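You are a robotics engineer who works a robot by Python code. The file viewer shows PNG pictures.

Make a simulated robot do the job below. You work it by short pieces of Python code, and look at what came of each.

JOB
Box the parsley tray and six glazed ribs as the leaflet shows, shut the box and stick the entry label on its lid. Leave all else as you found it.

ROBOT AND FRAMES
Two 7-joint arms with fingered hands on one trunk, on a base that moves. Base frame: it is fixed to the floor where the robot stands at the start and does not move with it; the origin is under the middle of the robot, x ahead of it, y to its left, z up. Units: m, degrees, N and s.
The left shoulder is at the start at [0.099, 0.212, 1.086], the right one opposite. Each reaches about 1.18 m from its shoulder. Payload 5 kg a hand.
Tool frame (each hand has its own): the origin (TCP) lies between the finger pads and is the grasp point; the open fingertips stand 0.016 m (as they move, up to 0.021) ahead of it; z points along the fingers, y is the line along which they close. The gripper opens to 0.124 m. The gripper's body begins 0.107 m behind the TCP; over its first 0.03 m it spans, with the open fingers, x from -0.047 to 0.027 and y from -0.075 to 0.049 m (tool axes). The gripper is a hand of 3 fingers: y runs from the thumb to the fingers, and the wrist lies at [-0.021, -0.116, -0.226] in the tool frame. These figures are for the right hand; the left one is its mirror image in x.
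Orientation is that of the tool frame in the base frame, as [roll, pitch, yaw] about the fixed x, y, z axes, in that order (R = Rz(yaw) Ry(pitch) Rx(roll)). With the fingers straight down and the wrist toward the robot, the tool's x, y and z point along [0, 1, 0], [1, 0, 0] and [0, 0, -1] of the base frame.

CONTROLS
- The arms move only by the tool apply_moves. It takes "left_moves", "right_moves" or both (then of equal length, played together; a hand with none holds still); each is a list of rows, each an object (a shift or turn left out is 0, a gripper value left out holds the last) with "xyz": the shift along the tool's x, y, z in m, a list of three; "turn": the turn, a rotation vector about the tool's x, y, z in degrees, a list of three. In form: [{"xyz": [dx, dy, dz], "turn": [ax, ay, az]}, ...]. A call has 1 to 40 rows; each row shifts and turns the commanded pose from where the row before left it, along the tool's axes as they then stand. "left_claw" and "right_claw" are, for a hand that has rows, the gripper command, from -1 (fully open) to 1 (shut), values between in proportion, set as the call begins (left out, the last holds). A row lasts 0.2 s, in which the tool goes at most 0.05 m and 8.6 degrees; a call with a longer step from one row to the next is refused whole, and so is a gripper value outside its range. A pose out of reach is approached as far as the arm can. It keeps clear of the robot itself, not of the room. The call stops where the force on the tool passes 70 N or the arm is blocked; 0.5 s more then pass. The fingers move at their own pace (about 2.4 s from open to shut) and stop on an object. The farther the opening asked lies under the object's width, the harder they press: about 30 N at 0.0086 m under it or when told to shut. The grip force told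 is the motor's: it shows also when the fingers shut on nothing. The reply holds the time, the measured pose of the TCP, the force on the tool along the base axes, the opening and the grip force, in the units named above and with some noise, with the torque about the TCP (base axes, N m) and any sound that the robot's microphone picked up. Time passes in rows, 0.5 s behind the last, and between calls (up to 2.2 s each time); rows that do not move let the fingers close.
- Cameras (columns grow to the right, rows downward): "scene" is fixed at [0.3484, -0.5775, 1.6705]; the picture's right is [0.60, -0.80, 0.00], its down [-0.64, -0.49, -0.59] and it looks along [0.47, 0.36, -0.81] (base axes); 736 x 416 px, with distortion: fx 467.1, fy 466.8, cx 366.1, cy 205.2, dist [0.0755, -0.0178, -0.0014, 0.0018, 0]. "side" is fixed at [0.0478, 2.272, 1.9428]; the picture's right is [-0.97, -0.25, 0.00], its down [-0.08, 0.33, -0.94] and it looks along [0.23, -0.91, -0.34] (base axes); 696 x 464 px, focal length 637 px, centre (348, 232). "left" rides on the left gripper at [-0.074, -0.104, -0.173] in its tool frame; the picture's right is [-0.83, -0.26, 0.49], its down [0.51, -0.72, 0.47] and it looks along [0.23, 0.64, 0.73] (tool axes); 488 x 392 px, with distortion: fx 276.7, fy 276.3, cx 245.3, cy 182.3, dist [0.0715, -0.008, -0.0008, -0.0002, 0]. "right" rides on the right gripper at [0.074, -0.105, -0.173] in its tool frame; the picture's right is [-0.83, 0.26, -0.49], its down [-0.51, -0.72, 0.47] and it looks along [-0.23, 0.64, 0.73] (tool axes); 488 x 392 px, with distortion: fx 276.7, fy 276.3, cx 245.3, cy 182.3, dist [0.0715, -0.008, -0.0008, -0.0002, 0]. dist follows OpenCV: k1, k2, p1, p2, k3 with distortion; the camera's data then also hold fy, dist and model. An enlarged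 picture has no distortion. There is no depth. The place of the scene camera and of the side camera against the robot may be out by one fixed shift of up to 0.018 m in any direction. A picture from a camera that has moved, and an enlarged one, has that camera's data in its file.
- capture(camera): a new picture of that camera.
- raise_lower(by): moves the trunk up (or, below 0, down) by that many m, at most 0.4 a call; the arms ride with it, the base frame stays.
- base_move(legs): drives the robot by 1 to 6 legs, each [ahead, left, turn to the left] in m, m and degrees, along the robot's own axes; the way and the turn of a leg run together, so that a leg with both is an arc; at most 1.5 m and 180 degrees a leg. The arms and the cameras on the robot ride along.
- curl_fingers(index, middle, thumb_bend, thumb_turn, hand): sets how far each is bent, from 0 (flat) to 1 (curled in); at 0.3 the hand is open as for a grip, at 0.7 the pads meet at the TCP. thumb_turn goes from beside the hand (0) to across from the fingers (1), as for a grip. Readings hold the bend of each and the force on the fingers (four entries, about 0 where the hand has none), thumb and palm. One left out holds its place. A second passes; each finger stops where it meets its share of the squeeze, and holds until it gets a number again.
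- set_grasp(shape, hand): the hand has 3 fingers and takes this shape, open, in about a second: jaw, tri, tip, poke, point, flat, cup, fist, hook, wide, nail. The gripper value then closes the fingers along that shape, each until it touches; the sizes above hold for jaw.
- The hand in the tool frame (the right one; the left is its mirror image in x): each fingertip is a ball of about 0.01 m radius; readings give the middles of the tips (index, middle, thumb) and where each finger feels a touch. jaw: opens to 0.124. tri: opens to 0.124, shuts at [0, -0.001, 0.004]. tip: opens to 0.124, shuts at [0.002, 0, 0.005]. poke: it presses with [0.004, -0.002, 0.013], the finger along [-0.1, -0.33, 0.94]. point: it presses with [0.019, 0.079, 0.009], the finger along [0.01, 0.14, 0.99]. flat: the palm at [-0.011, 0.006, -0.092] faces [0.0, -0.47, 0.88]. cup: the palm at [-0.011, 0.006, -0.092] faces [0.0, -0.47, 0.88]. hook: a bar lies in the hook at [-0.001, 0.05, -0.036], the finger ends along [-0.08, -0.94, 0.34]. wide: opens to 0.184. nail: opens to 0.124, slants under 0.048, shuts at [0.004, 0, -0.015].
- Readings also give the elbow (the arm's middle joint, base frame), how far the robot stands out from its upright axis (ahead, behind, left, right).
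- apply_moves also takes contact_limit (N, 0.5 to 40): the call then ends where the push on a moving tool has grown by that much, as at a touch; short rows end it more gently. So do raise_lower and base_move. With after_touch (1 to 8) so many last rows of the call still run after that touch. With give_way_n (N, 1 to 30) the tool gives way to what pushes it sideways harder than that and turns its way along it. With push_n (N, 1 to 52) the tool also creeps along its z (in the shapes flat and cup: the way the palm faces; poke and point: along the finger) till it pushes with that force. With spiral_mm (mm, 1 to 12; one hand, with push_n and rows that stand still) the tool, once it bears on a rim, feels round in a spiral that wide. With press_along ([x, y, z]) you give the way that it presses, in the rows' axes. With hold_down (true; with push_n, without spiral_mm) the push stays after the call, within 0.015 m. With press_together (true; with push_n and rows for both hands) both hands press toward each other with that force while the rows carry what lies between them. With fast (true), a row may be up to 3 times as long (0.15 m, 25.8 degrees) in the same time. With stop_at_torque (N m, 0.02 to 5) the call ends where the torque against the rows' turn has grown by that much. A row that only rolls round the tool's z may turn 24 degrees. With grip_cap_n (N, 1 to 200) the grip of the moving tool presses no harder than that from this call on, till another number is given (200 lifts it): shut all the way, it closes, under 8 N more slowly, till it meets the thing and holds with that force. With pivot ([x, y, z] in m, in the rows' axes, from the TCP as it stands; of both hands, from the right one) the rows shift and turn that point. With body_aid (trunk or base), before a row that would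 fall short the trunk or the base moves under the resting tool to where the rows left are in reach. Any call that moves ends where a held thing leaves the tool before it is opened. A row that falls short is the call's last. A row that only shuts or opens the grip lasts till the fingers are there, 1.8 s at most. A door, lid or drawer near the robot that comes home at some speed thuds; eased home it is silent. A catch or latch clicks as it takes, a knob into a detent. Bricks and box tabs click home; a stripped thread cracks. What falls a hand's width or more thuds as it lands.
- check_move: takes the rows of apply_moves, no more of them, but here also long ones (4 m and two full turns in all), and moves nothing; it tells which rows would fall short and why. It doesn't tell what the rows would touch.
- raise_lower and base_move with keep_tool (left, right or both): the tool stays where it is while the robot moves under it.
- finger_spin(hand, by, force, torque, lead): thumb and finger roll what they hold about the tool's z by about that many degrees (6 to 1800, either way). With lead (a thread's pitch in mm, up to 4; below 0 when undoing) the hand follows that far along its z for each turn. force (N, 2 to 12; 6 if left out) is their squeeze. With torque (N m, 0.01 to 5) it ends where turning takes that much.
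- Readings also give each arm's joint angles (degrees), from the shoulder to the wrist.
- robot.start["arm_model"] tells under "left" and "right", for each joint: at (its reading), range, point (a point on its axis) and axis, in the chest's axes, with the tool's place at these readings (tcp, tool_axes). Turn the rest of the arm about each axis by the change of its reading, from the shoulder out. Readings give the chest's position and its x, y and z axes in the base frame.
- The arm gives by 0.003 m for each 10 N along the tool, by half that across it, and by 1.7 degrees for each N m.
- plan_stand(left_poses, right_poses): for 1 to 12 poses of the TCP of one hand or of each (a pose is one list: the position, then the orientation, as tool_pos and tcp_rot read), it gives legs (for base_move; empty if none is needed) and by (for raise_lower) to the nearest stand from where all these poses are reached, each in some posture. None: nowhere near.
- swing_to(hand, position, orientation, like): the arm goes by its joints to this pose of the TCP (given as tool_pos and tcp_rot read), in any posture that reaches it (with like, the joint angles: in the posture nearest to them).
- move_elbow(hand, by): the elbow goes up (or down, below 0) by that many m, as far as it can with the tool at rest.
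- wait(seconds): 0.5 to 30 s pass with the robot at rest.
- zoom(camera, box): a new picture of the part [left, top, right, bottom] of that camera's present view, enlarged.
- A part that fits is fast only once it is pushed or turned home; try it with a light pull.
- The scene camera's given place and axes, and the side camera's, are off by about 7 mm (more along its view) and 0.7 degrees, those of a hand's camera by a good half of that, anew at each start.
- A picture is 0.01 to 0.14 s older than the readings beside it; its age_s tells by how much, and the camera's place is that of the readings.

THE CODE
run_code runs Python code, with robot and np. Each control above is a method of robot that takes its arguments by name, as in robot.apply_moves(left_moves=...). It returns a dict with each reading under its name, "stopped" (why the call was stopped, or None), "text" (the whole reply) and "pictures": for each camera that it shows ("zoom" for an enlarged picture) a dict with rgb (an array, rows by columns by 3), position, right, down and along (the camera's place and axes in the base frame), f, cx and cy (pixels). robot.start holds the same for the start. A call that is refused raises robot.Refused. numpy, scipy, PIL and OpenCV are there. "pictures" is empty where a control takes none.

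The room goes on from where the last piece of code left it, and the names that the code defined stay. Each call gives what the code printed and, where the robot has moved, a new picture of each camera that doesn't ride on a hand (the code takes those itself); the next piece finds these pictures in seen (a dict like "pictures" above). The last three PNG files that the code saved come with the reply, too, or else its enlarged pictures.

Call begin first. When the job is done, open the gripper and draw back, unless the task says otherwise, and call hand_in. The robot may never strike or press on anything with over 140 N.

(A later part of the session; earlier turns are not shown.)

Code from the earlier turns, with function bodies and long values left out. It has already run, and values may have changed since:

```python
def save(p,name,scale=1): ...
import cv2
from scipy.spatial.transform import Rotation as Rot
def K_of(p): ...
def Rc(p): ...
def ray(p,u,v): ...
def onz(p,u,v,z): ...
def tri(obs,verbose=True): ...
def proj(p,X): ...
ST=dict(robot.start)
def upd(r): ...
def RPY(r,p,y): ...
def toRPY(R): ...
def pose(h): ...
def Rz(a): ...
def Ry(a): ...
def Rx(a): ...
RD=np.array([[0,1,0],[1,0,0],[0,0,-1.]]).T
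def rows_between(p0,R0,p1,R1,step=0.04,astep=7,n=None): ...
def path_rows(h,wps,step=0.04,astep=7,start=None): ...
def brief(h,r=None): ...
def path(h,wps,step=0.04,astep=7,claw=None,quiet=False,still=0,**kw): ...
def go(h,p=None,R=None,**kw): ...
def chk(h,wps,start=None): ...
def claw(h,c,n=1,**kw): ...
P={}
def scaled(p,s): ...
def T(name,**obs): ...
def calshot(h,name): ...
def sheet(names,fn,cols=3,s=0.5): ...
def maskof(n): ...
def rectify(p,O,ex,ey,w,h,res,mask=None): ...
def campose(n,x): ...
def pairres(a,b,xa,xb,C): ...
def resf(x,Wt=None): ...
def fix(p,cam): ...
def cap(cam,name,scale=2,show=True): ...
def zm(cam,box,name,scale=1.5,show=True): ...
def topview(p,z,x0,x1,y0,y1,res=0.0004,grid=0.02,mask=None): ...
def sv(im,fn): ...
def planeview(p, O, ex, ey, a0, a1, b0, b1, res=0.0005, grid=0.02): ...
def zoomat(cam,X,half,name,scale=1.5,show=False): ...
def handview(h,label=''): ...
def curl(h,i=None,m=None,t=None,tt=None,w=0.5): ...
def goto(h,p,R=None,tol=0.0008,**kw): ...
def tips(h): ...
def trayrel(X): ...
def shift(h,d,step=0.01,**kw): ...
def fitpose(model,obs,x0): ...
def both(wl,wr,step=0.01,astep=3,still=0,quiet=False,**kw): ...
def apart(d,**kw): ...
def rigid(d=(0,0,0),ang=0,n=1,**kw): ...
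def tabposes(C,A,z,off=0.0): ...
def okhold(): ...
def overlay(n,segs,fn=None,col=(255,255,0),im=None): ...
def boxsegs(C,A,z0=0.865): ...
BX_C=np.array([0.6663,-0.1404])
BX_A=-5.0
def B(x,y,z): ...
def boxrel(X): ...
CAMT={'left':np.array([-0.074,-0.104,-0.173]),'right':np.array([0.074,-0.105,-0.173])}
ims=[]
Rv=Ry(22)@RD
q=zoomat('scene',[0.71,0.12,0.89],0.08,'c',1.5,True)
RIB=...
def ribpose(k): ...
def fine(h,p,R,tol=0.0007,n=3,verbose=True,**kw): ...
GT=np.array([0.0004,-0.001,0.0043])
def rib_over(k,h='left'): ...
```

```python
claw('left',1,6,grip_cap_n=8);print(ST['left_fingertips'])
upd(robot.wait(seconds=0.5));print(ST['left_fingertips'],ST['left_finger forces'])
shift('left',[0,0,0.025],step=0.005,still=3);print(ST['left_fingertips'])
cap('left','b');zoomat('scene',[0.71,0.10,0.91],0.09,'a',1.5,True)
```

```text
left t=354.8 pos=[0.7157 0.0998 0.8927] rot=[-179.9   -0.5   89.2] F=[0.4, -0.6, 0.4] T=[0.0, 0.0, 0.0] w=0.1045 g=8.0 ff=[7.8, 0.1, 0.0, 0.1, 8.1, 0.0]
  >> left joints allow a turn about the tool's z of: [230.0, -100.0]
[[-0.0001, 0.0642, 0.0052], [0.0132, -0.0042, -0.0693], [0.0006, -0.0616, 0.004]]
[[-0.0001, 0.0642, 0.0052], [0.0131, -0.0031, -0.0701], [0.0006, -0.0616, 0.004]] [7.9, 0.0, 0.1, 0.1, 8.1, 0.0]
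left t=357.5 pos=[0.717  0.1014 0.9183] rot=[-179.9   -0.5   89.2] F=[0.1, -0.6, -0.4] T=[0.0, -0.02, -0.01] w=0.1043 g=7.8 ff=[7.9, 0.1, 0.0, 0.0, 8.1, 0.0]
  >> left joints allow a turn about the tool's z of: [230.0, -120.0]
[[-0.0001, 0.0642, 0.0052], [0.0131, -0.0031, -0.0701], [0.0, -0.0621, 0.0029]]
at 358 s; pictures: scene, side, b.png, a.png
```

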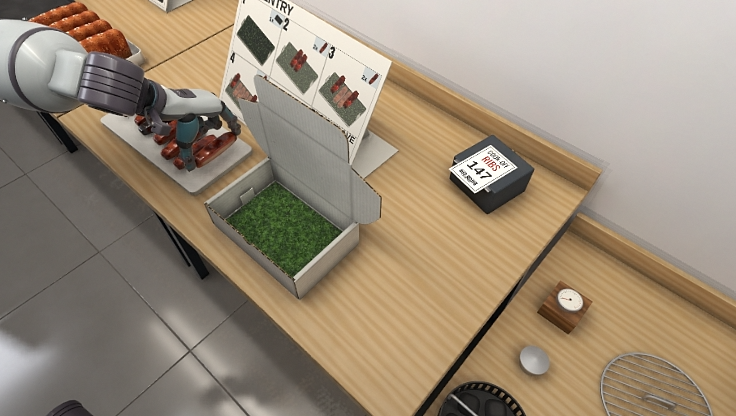

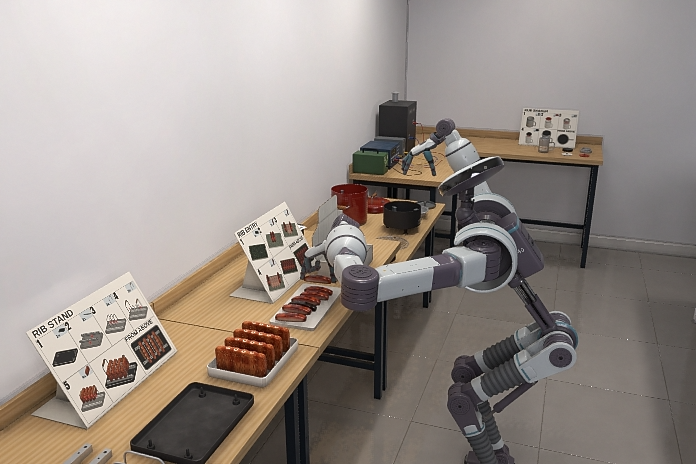

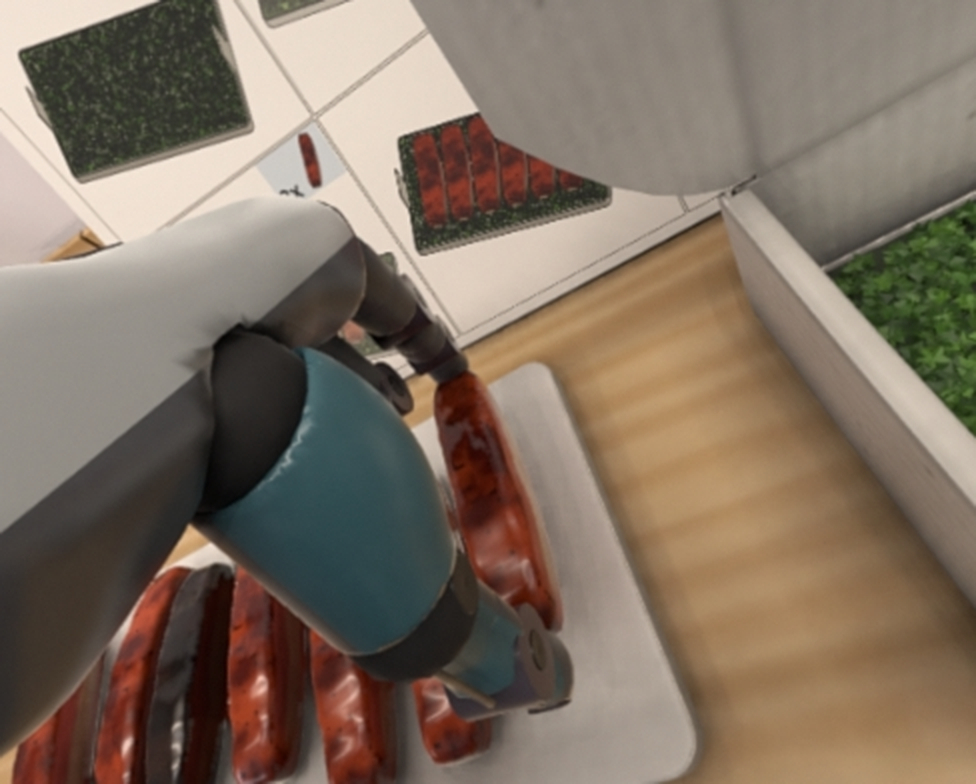

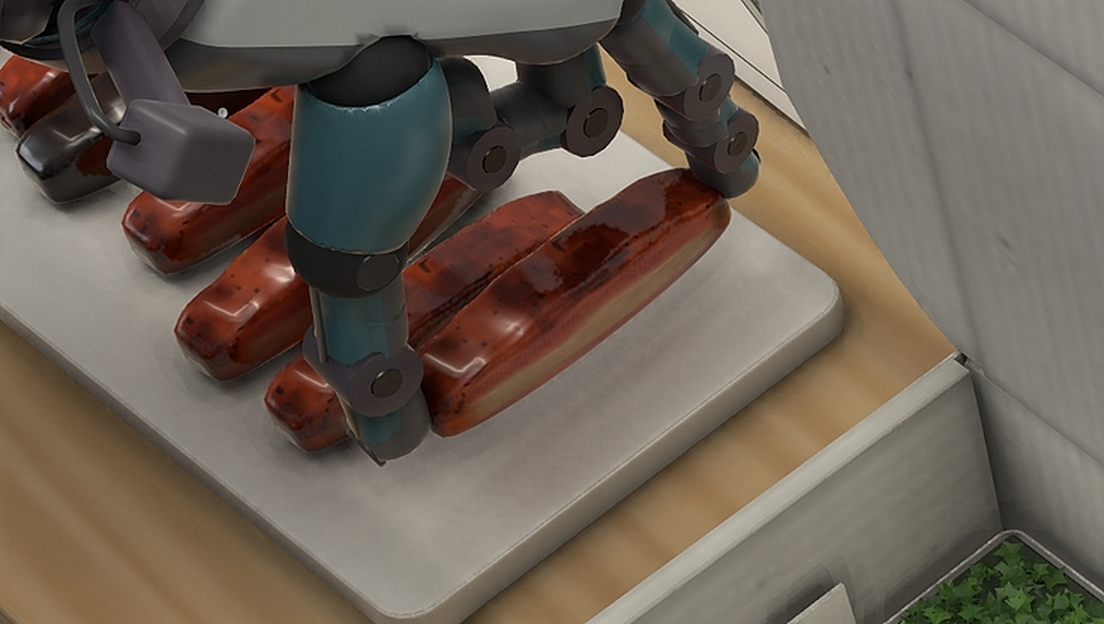

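```python
RIBZ=0.8905
def slotpose(yk,z,h='left'):
    R=Rz(BX_A+0.3)@RD;t=np.array(ST[h+'_fingertips']);g=(t[0]+t[2])/2
    return B(0.001,-0.0004+yk,z)-R@g,R
def carry(yk,h='left'):
    p,R=pose(h);ps,Rs=slotpose(yk,0.985)
    r=path(h,[([p[0]-0.01,p[1],0.99],R),([0.645,max(0.10,p[1]-0.06),0.995],Rs),(ps+Rz(BX_A)@[-0.025,0,0.005],Rs),(ps,Rs)],step=0.025,quiet=True)
    if r.get('stopped'): return r
    ps,Rs=slotpose(yk,0.955);fine(h,ps,Rs,step=0.01);print(boxrel(tips(h)[[0,2]]),ST[h+'_fingertips']);return r
carry(-0.0154)
cap('left','b');zoomat('scene',[0.666,-0.15,0.94],0.11,'a',1.5,True)
```

```text
fine left err mm [-0.3 -0.2 -0. ] F [-1.4, -0.3, -0.3] ff [7.5, 0.0, 0.1, 0.1, 7.9, 0.1]
[[ 0.065  -0.0155  0.9533]
 [-0.0615 -0.0161  0.9549]] [[0.0003, 0.0653, 0.0052], [0.0131, -0.0031, -0.0701], [0.0001, -0.0612, 0.0045]]
at 368 s; pictures: scene, side, b.png, a.png
```

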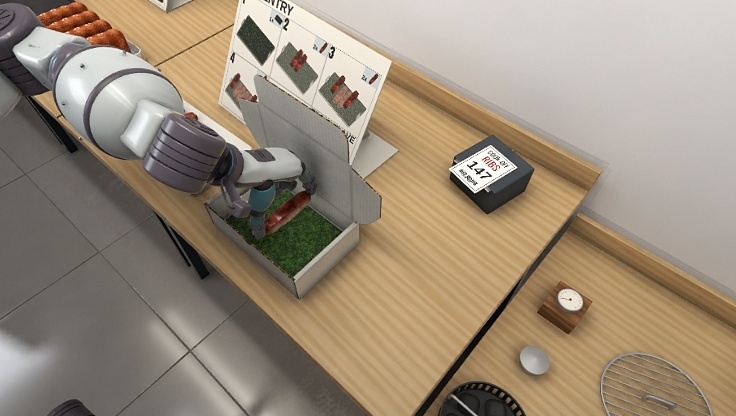

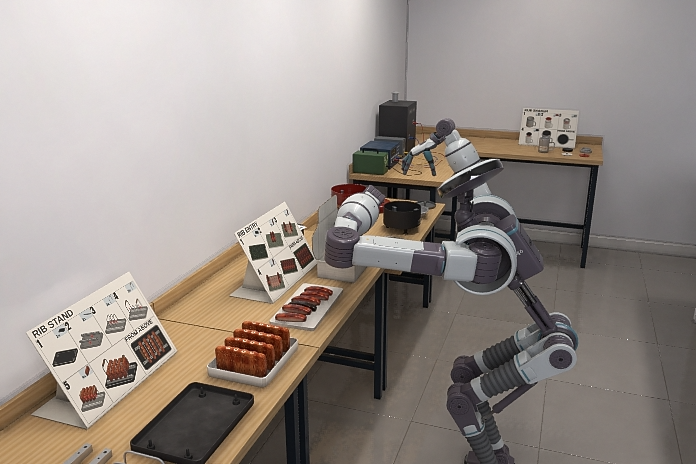

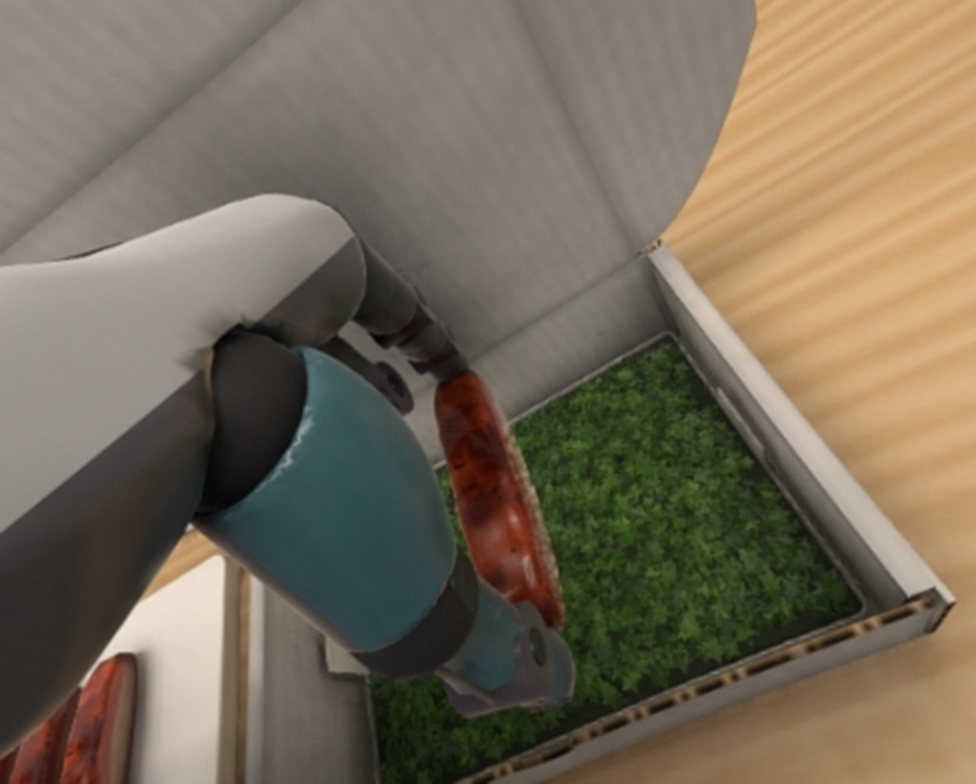

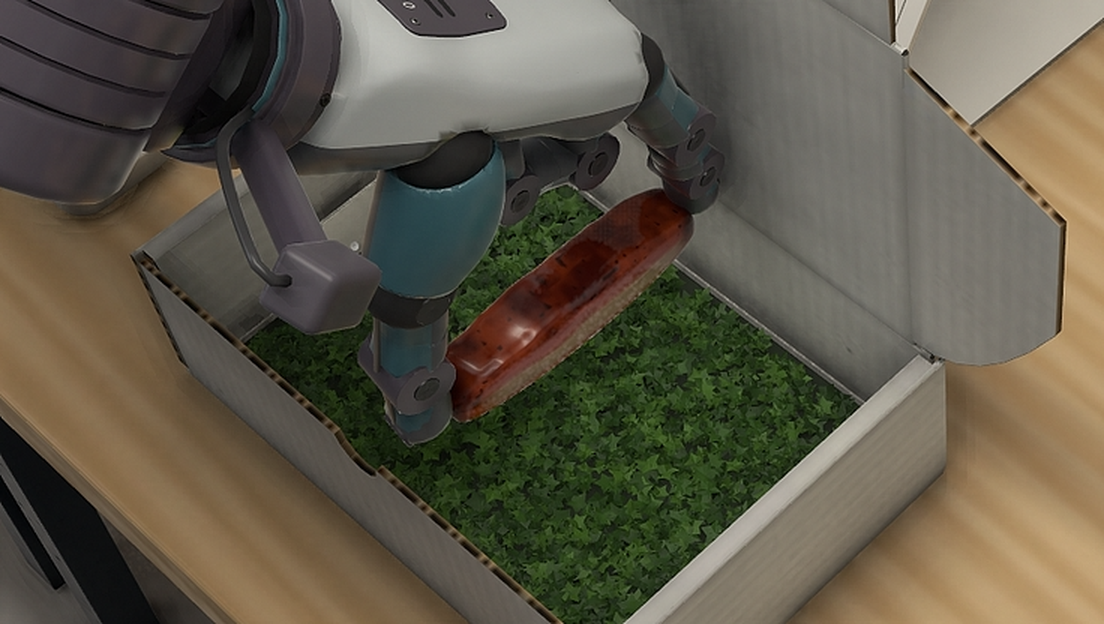

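```python
def slotpose(yk,z,h='left'):
    R=Rz(BX_A+0.3)@RD;t=np.array(ST[h+'_fingertips']);g=(t[0]+t[2])/2
    return B(0.0003,-0.0004+yk,z)-R@g,R
def lower(yk,h='left'):
    r=go(h,*slotpose(yk,0.897),step=0.006,contact_limit=3,quiet=True)
    if r.get('stopped'): return r
    fine(h,*slotpose(yk,0.895),contact_limit=3,n=2)
    r=go(h,*slotpose(yk,0.8885),step=0.0015,contact_limit=2,still=1)
    print(boxrel(tips(h)[[0,2]]));return r
lower(-0.0154)
cap('left','b');zoomat('scene',[0.666,-0.15,0.91],0.11,'a',1.5,True)
```

```text
fine left err mm [ 0.5 -0.4 -0.2] F [0.3, 0.1, -1.4] ff [8.0, 0.0, 0.0, 0.0, 8.2, 0.0]
left t=376.1 pos=[ 0.6631 -0.1564  0.8969] rot=[-180.    -0.2   85.2] F=[-0.7, -0.1, 0.2] T=[-0.01, -0.04, 0.01] w=0.1029 g=7.5 ff=[8.0, 0.0, 0.0, 0.1, 8.0, 0.0]
  STOPPED: stopped in row 4 (left hand): the force on the tool changed by as much as was asked; the commanded pose now lies on the row's line, as far along as the tool got
  >> left joints allow a turn about the tool's z of: [240.0, -120.0]
  >> stopped in row 4 (left hand): the force on the tool changed by as much as was asked; the commanded pose now lies on the row's line, as far along as the tool got
[[ 0.0636 -0.0158  0.8931]
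 [-0.0632 -0.0163  0.8937]]
at 377 s; pictures: scene, side, b.png, a.png
```

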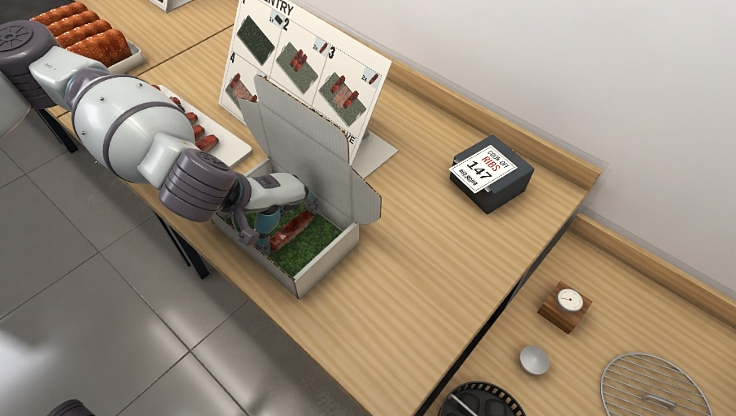

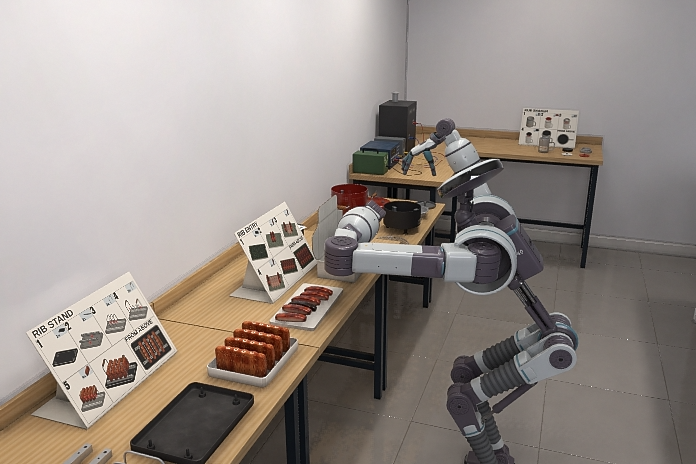

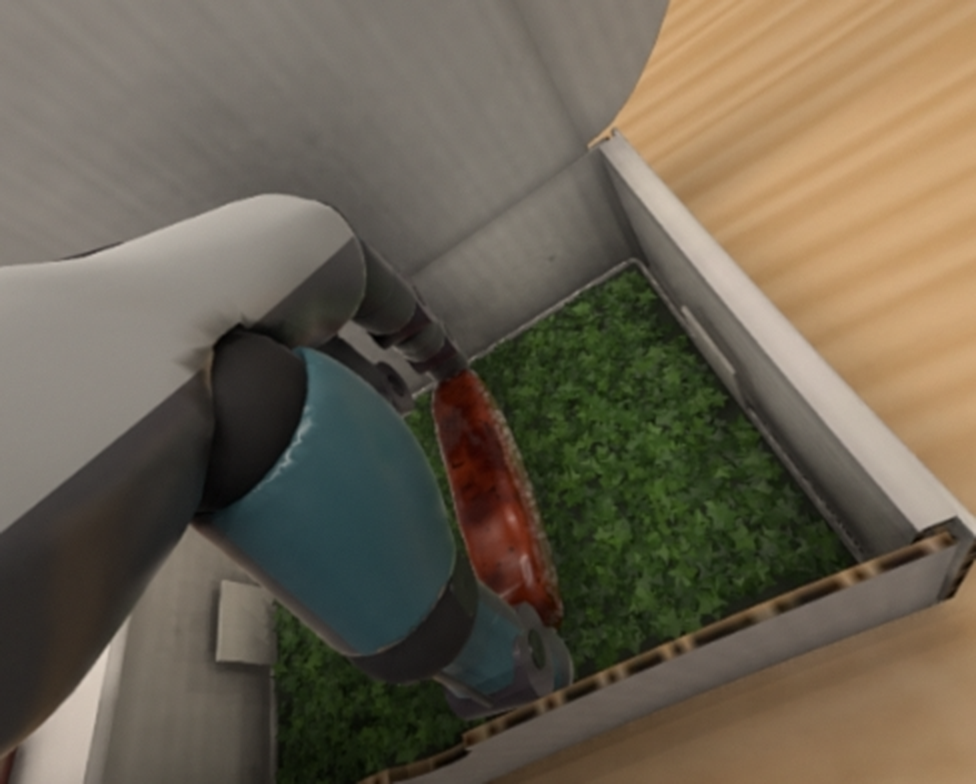

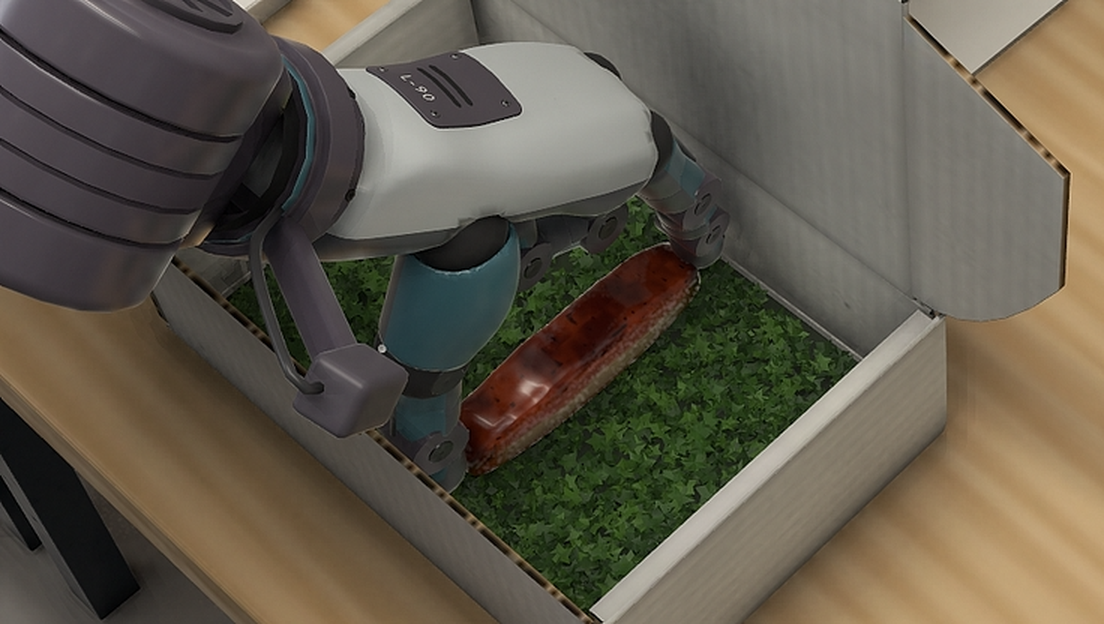

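```python
def touchdown(h,maxd=0.006,thr=0.9,dz=0.0012):
    z0=pose(h)[0][2]
    while z0-pose(h)[0][2]<maxd:
        R=pose(h)[1]
        r=upd(robot.apply_moves(**{h+'_moves':[{'xyz':list(R.T@[0,0,-dz])}]+[{'xyz':[0,0,0]}]*4}))
        print('  z',pose(h)[0][2],'F',ST[h+'_force'])
        if ST[h+'_force'][2]>thr: break
touchdown('left')
print(boxrel(tips('left')[[0,2]]))
claw('left',-0.78,4);print(ST['left_fingertips'])
cap('left','b');zoomat('scene',[0.666,-0.15,0.91],0.11,'a',1.5,True)
```

```text
z 0.8976 F [0.6, -0.6, 4.4]
[[ 0.063  -0.015   0.8937]
 [-0.0632 -0.0154  0.8937]]
left t=382.4 pos=[ 0.6629 -0.1554  0.8977] rot=[180.   -0.2  85.2] F=[-0.6, -0.5, 0.1] T=[0.02, -0.09, 0.03] w=0.1109 g=0.0 ff=[1.2, 0.1, 0.0, 0.0, 1.1, 0.0]
  >> left joints allow a turn about the tool's z of: [240.0, -120.0]
[[0.0, 0.0635, 0.005], [0.013, -0.0044, -0.0591], [0.0001, -0.0662, 0.003]]
at 383 s; pictures: scene, side, b.png, a.png
```

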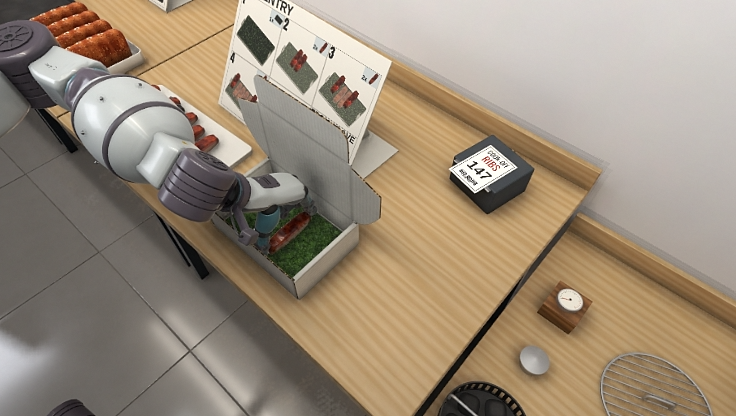

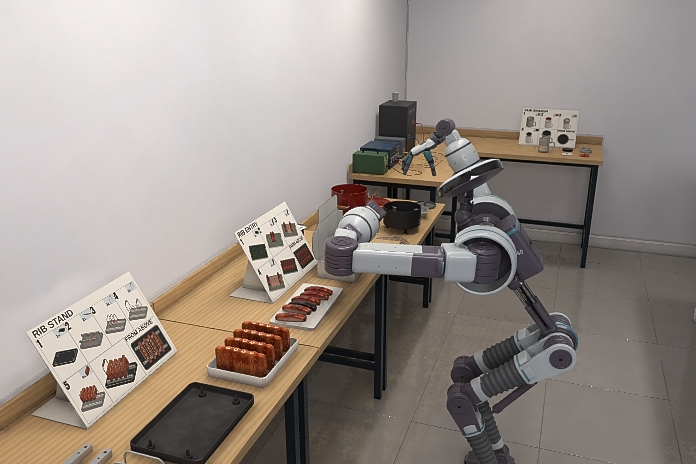

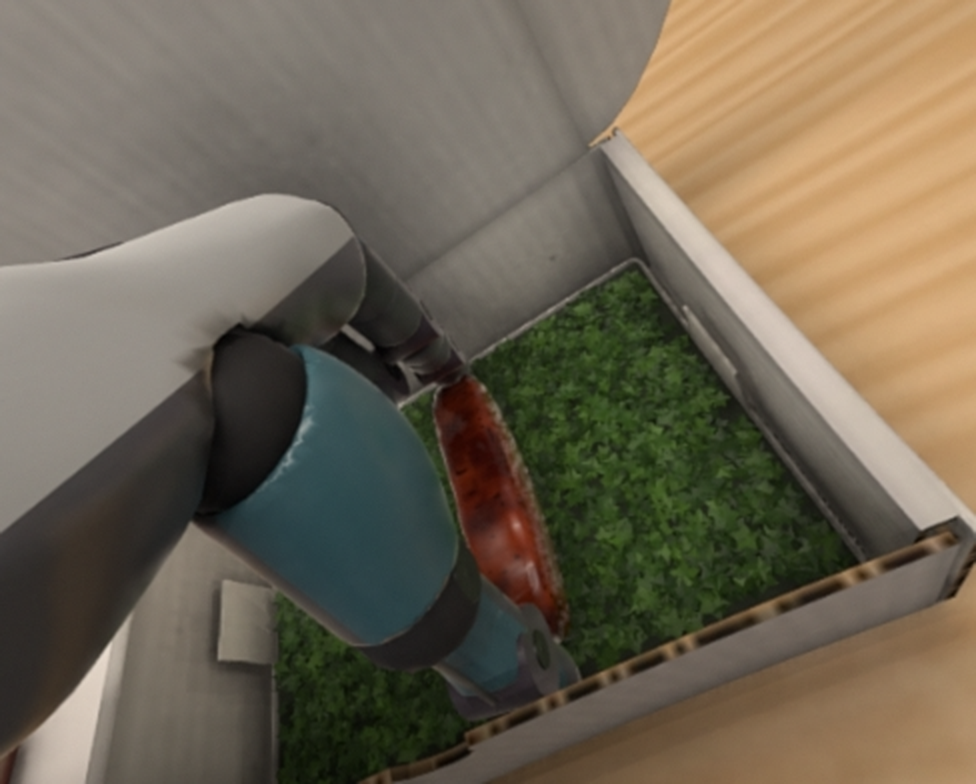

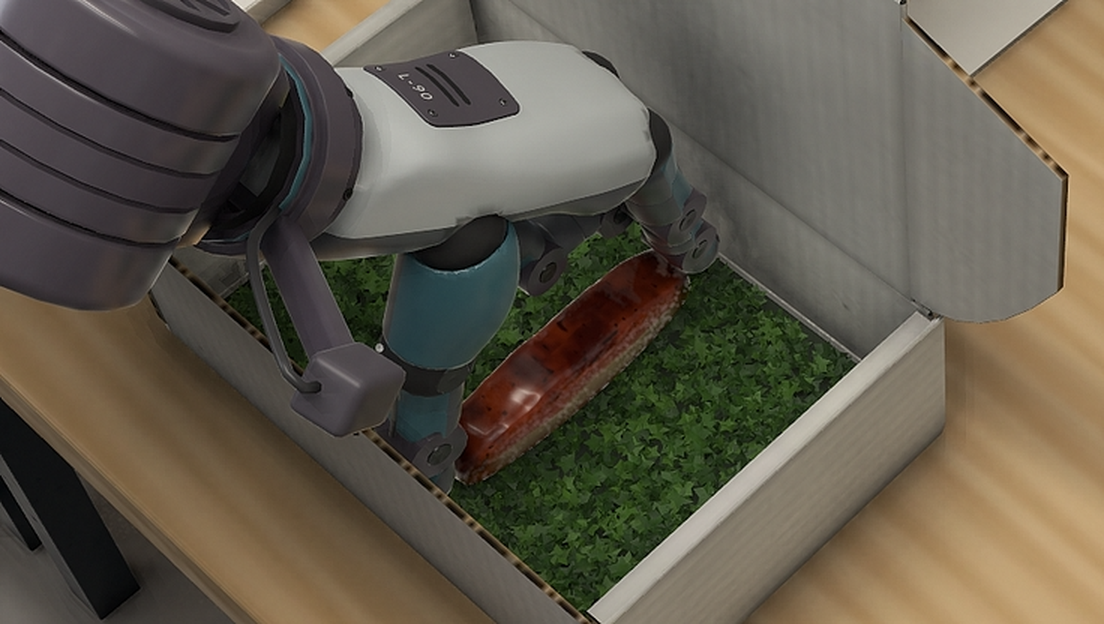

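```python
print(ST['left_bend'])
shift('left',Rz(BX_A)@[0.003,0,0],step=0.0015,still=2);print(boxrel(tips('left')[[0,2]]))
b=ST['left_bend']
curl('left',t=0.325);print(boxrel(tips('left')[[0,2]]))
cap('left','b');zoomat('scene',[0.666,-0.15,0.91],0.11,'a',1.5,True)
```

```text
[0.33, 0.94, 0.35, 0.98]
left t=386.3 pos=[ 0.6654 -0.157   0.8947] rot=[180.   -0.1  85.2] F=[-0.8, -0.4, -0.2] T=[-0.01, -0.01, -0.02] w=0.1101 g=0.0 ff=[0.1, 0.0, 0.0, 0.0, 0.3, 0.0]
  >> left joints allow a turn about the tool's z of: [240.0, -120.0]
[[ 0.0647 -0.0172  0.8892]
 [-0.0656 -0.0167  0.8917]]
{'thumb_bend': 0.325} bend [0.33, 0.94, 0.34, 0.98] tips [[-0.0008, 0.0641, 0.0055], [0.013, -0.0044, -0.0591], [0.0007, -0.0678, 0.0031]] ff [0.2, 0.1, 0.1, 0.0, 0.0, 0.0] F [0.4, 0.3, 0.7] None
[[ 0.0649 -0.0172  0.8893]
 [-0.067  -0.0161  0.8915]]
at 389 s; pictures: scene, side, b.png, a.png
```

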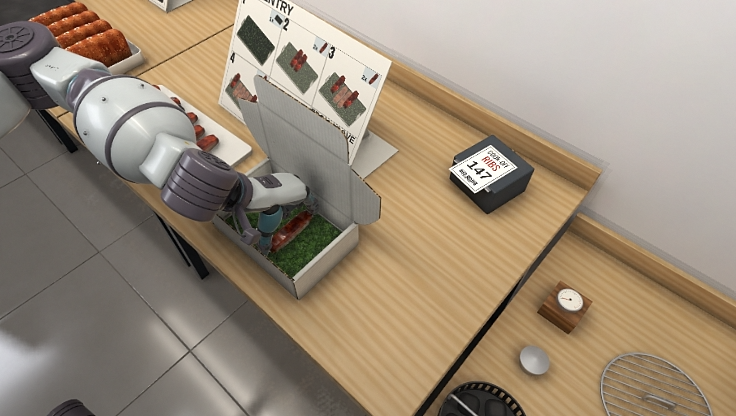

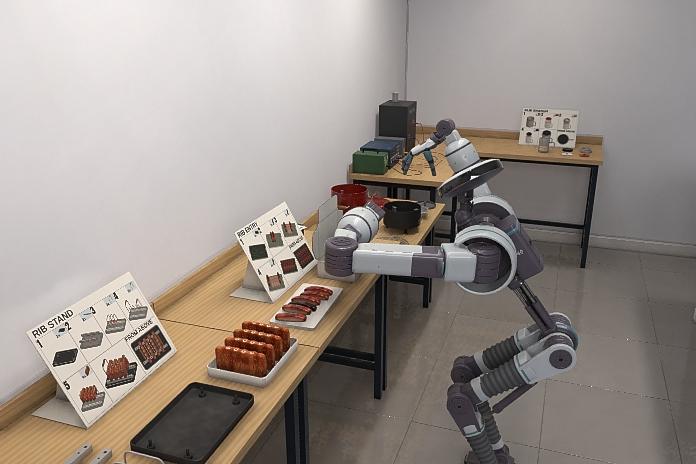

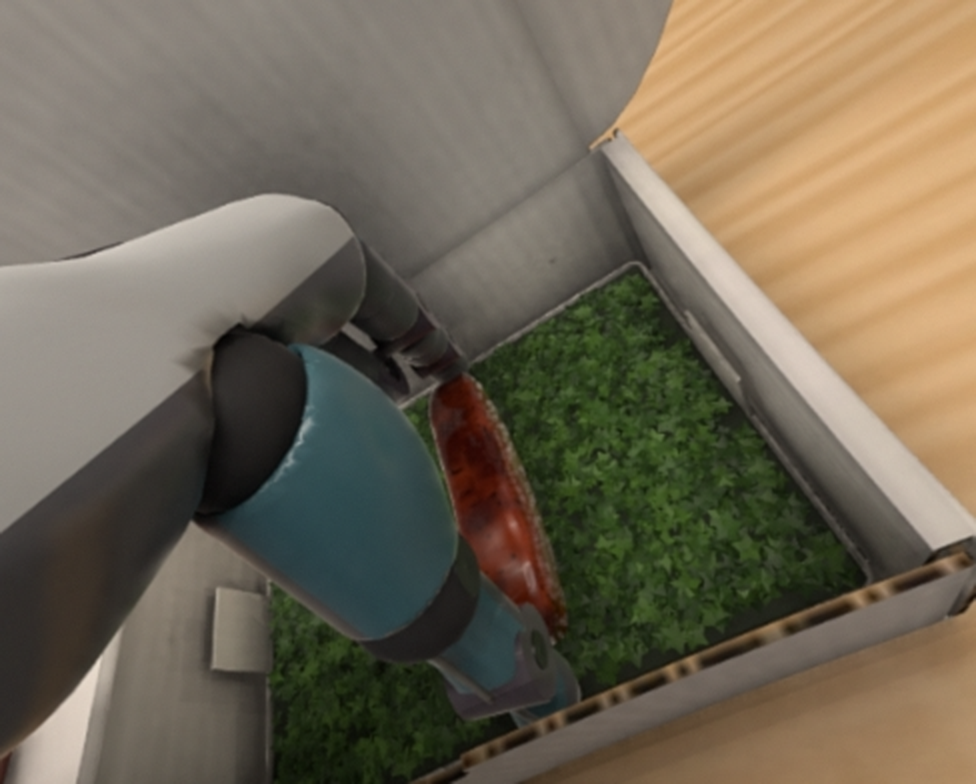

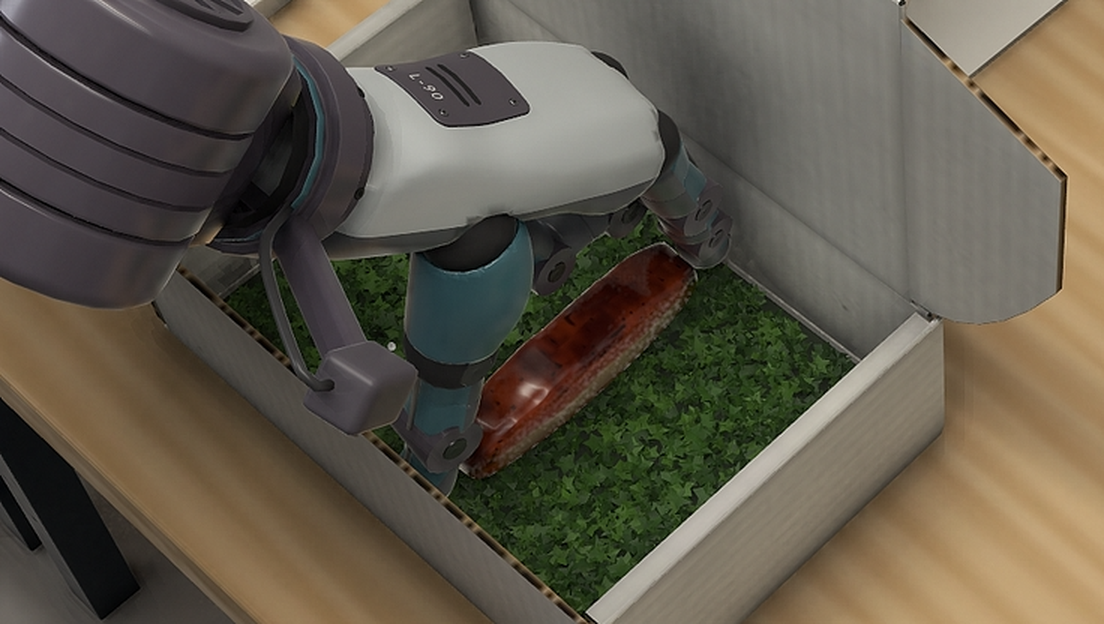

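```python
def retreat(h='left'):
    r=shift(h,[0,0,0.02],step=0.004,contact_limit=4,quiet=True);print(ST[h+'_finger forces'],ST[h+'_force'])
    if r.get('stopped'): return r
    r=shift(h,[0,0,0.05],step=0.01,contact_limit=4,quiet=True)
    if r.get('stopped'): return r
    r=shift(h,[-0.035,0,0.035],step=0.02,quiet=True);return r
def inspect(name='top',h='left',yk=0.0):
    Rv=Rz(BX_A)@Ry(24)@RD
    go(h,B(-0.085,yk,1.235)-Rv@CAMT[h],Rv,quiet=True);upd(robot.wait(seconds=0.5))
    q=zoomat(h,B(0,0,0.90),0.15,name,2)
    im=planeview(q,B(0,0,0.8945),Rz(BX_A)@[0,-1,0],Rz(BX_A)@[-1,0,0],-0.14,0.14,-0.09,0.09,res=0.00025,grid=0.02)
    for k in (-0.077,-0.0462,-0.0154,0.0154,0.0462,0.077):
        for xx in (-0.055,0.055):
            cv2.drawMarker(im,(int((0.0004-k+0.14)/0.00025),int((xx-0.0017+0.09)/0.00025)),(0,255,255),cv2.MARKER_CROSS,14,1)
    sv(im,name+'.png')
retreat();inspect()
```

```text
left t=392.1 pos=[ 0.6674 -0.1582  0.9014] rot=[179.9  -0.2  85.2] F=[0.4, 1.1, 0.6] T=[-0.01, 0.02, 0.01] w=0.1192 g=0.3 ff=[0.5, 0.0, 0.0, 0.0, 0.3, 0.0]
  STOPPED: stopped in row 4 (left hand): the held thing left the tool; the commanded pose is now the measured one
  >> left joints allow a turn about the tool's z of: [240.0, -120.0]
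  >> stopped in row 4 (left hand): the held thing left the tool; the commanded pose is now the measured one
[0.5, 0.0, 0.0, 0.0, 0.3, 0.0] [0.4, 1.1, 0.6]
at 395 s; pictures: scene, side, top.png
```

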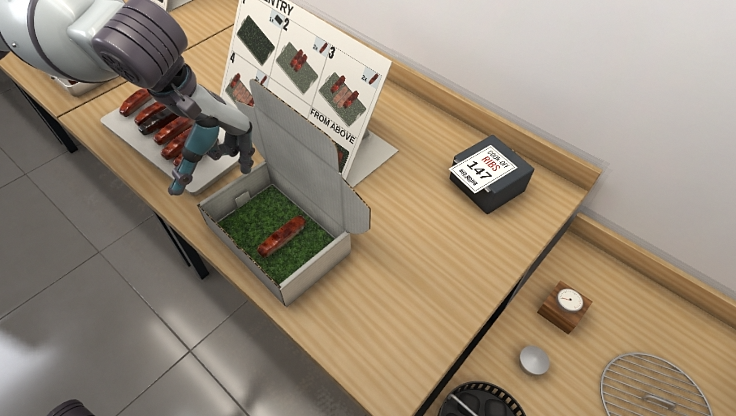

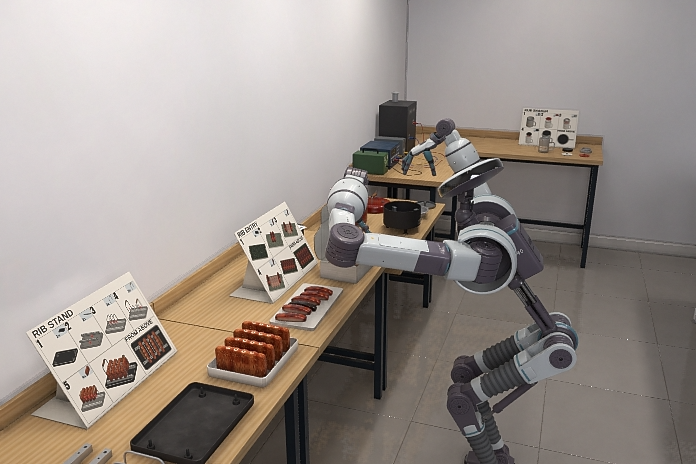

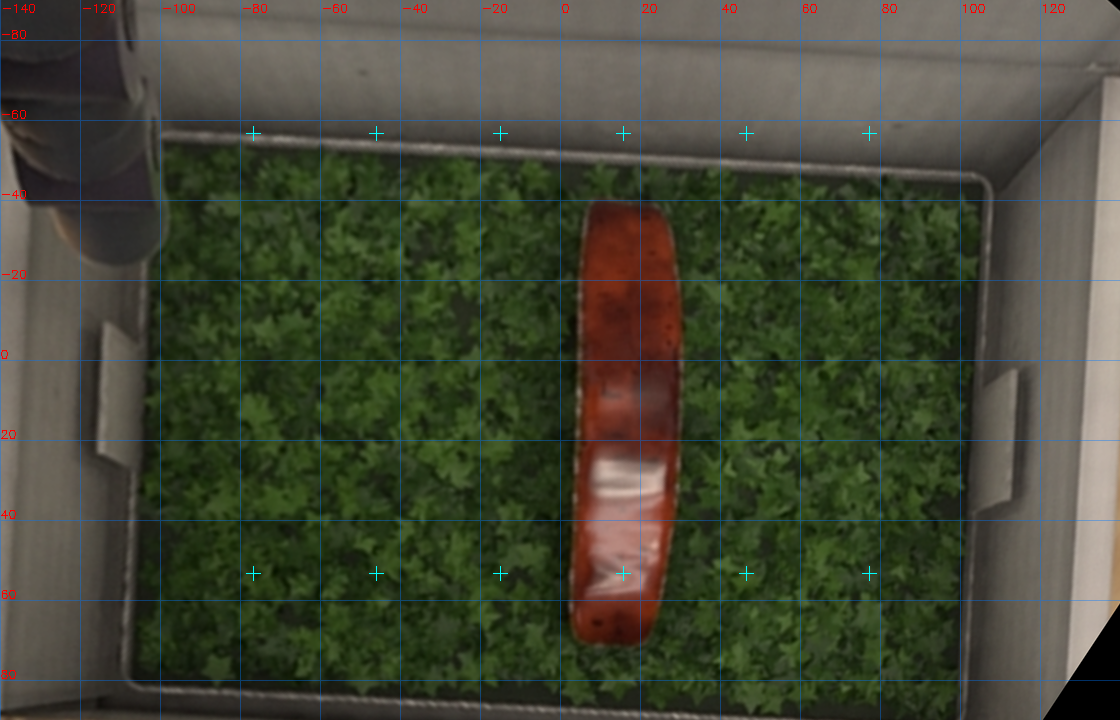

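```python
class Halt(Exception): pass
def must(r):
    if r and r.get('stopped'): raise Halt(r['stopped'])
    return r
def retreat(h='left'):
    p,R=pose(h)
    for i in range(4):
        r=go(h,[p[0],p[1],p[2]+0.02],R,step=0.004,contact_limit=4,quiet=True)
        if not r.get('stopped') : break
        if 'held thing' not in r['stopped']: raise Halt(r['stopped'])
    for i in range(3):
        r=go(h,[p[0],p[1],p[2]+0.072],R,step=0.01,contact_limit=4,quiet=True)
        if not r.get('stopped') : break
        if 'held thing' not in r['stopped']: raise Halt(r['stopped'])
    assert pose(h)[0][2]>0.96
    must(shift(h,[-0.035,0,0.035],step=0.02,quiet=True))
must(go('left',[0.55,0.2,1.1],RD,quiet=True))
q=zm('scene',[175,140,405,310],'a',2)
sv(topview(q,0.936,0.55,0.76,-0.28,0.0,res=0.00025,grid=0.01),'b.png')
```

```text
at 400 s; pictures: scene, side, a.png, b.png
```

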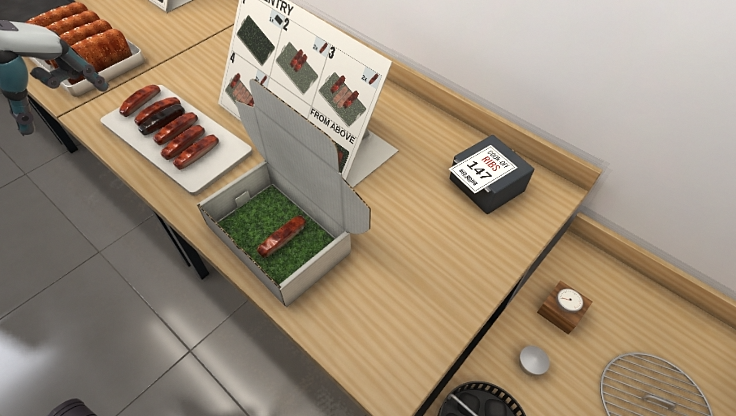

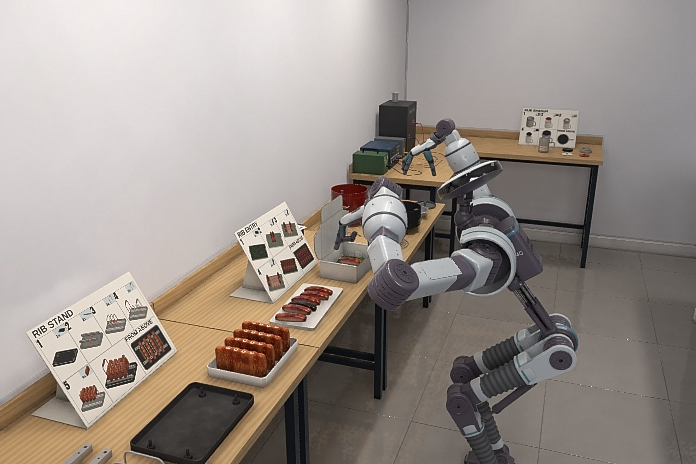

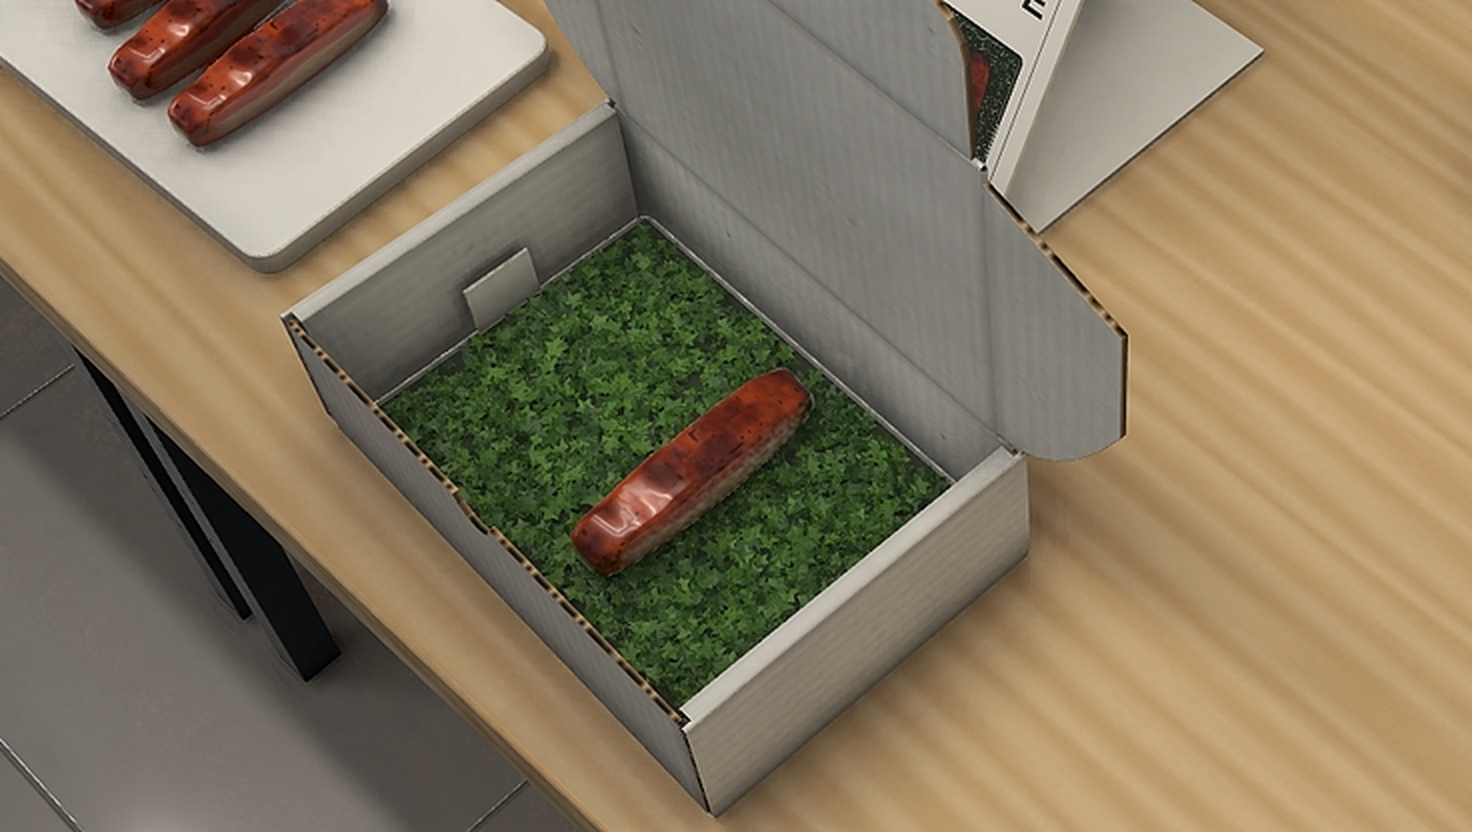

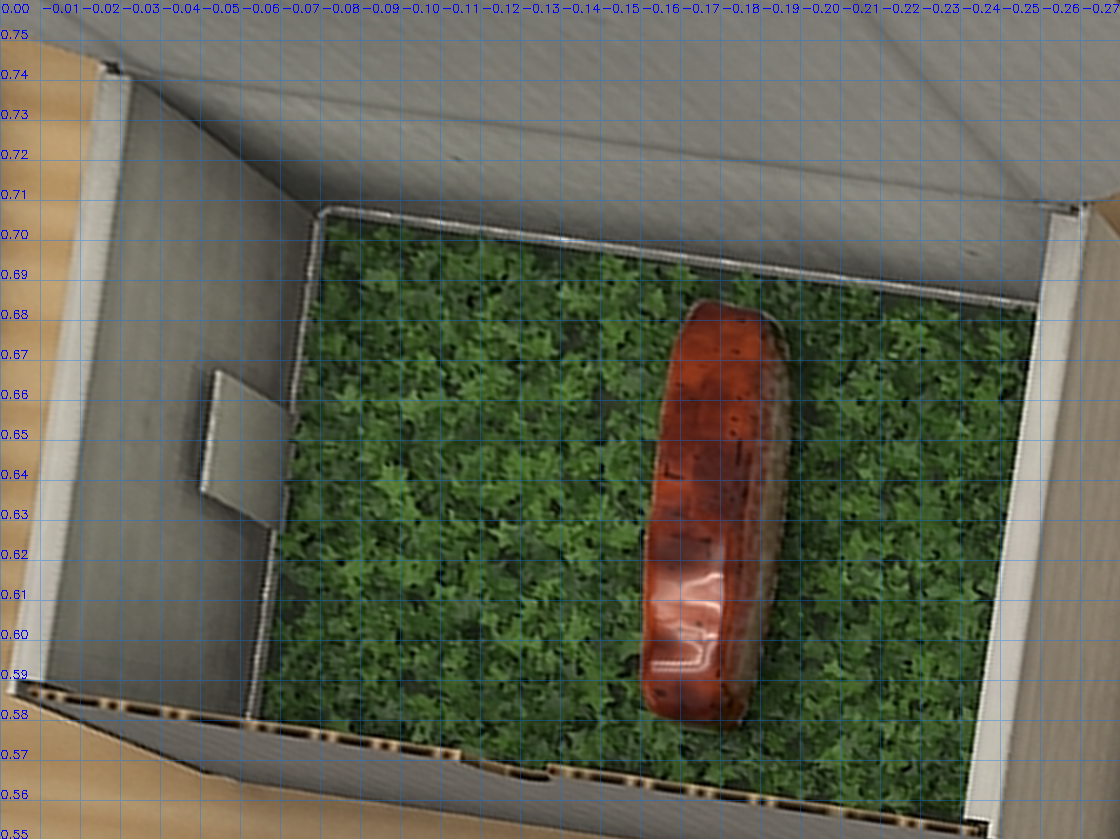

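```python
BX_C=np.array([0.6486,-0.1371]);BX_A=-8.2
def rimview(q): 
    return cv2.cvtColor(planeview(q,B(0,0,0.936),Rz(BX_A)@[0,-1,0],Rz(BX_A)@[-1,0,0],-0.14,0.14,-0.095,0.095,res=0.0004,grid=0),cv2.COLOR_RGB2GRAY).astype(np.float32)
REF=rimview(P['a'])
def trackbox(apply=True,q=None):
    global BX_C,BX_A
    q=q or zm('scene',[175,140,405,310],'trk',2,False);cur=rimview(q)
    def px(x,y): return np.array([(-y+0.14)/0.0004,(-x+0.095)/0.0004])
    src=[];dst=[];sc=[]
    for x,y in [(-0.079,0.12),(-0.079,-0.12),(0.079,0.12),(0.079,-0.12),(-0.079,0.0)]:
        c=px(x,y).round().astype(int);w=24
        m=cv2.matchTemplate(np.pad(cur,40,mode='edge')[c[1]-w:c[1]+w+80,c[0]-w:c[0]+w+80],REF[c[1]-w:c[1]+w,c[0]-w:c[0]+w],cv2.TM_CCOEFF_NORMED)
        _,s,_,l=cv2.minMaxLoc(m);sc.append(round(s,2))
        if s>0.8: src.append([x,y]);dst.append([x-(l[1]-40)*0.0004,y-(l[0]-40)*0.0004])
    src=np.array(src);dst=np.array(dst)
    if len(src)<2: print('track failed',sc);return
    a=src-src.mean(0);b=dst-dst.mean(0);ang=np.degrees(np.arctan2((a[:,0]*b[:,1]-a[:,1]*b[:,0]).sum(),(a*b).sum()))
    t=dst.mean(0)-Rz(ang)[:2,:2]@src.mean(0)
    if apply: BX_C=BX_C+Rz(BX_A)[:2,:2]@t;BX_A+=ang
    print('box moved',(t*1000).round(1),round(ang,2),sc,'->',BX_C,round(BX_A,2))
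trackbox()
upd(robot.set_grasp(shape='tip',hand='left'))
inspect()
def grab(h='left'):
    claw(h,1,5,grip_cap_n=8);upd(robot.wait(seconds=0.5))
    assert 0.098<ST[h+'_gripper_width']<0.112 and ST[h+'_finger forces'][4]>4,'bad grip'
    must(shift(h,[0,0,0.025],step=0.005,still=1,quiet=True));print(ST[h+'_fingertips'],ST[h+'_finger forces'],ST[h+'_gripper_width'])
must(go('left',[0.6,0.12,1.05],RD,quiet=True))
must(rib_over('B'));grab()
cap('left','b')
```

```text
box moved [0. 0.] 0.0 [1.0, 1.0, 1.0, 1.0, 1.0] -> [ 0.6486 -0.1371] -8.2
fine left err mm [-2.9 -0.5  1.2] F [-0.1, -0.6, 0.6] ff [0.0, 0.0, 0.0, 0.1, 0.1, 0.0]
fine left err mm [-1.5 -0.1  0.1] F [0.5, 1.2, 0.0] ff [0.1, 0.0, 0.1, 0.1, 0.0, 0.0]
tips rel rib [[ 0.0709 -0.0004  0.8898]
 [-0.0728 -0.001   0.8908]] 0.1096
left t=419.1 pos=[0.7005 0.1492 0.8937] rot=[179.9   0.1  88.2] F=[-0.5, 0.6, 1.0] T=[-0.02, -0.05, 0.01] w=0.1096 g=7.7 ff=[6.3, 0.0, 0.1, 0.1, 6.4, 0.1]
  >> left joints allow a turn about the tool's z of: [230.0, -120.0]
[[0.0003, 0.0613, 0.0055], [0.0131, -0.0031, -0.0703], [-0.0003, -0.0649, 0.0032]] [6.2, 0.0, 0.1, 0.0, 6.4, 0.1] 0.1097
at 422 s; pictures: scene, side, top.png, b.png
```

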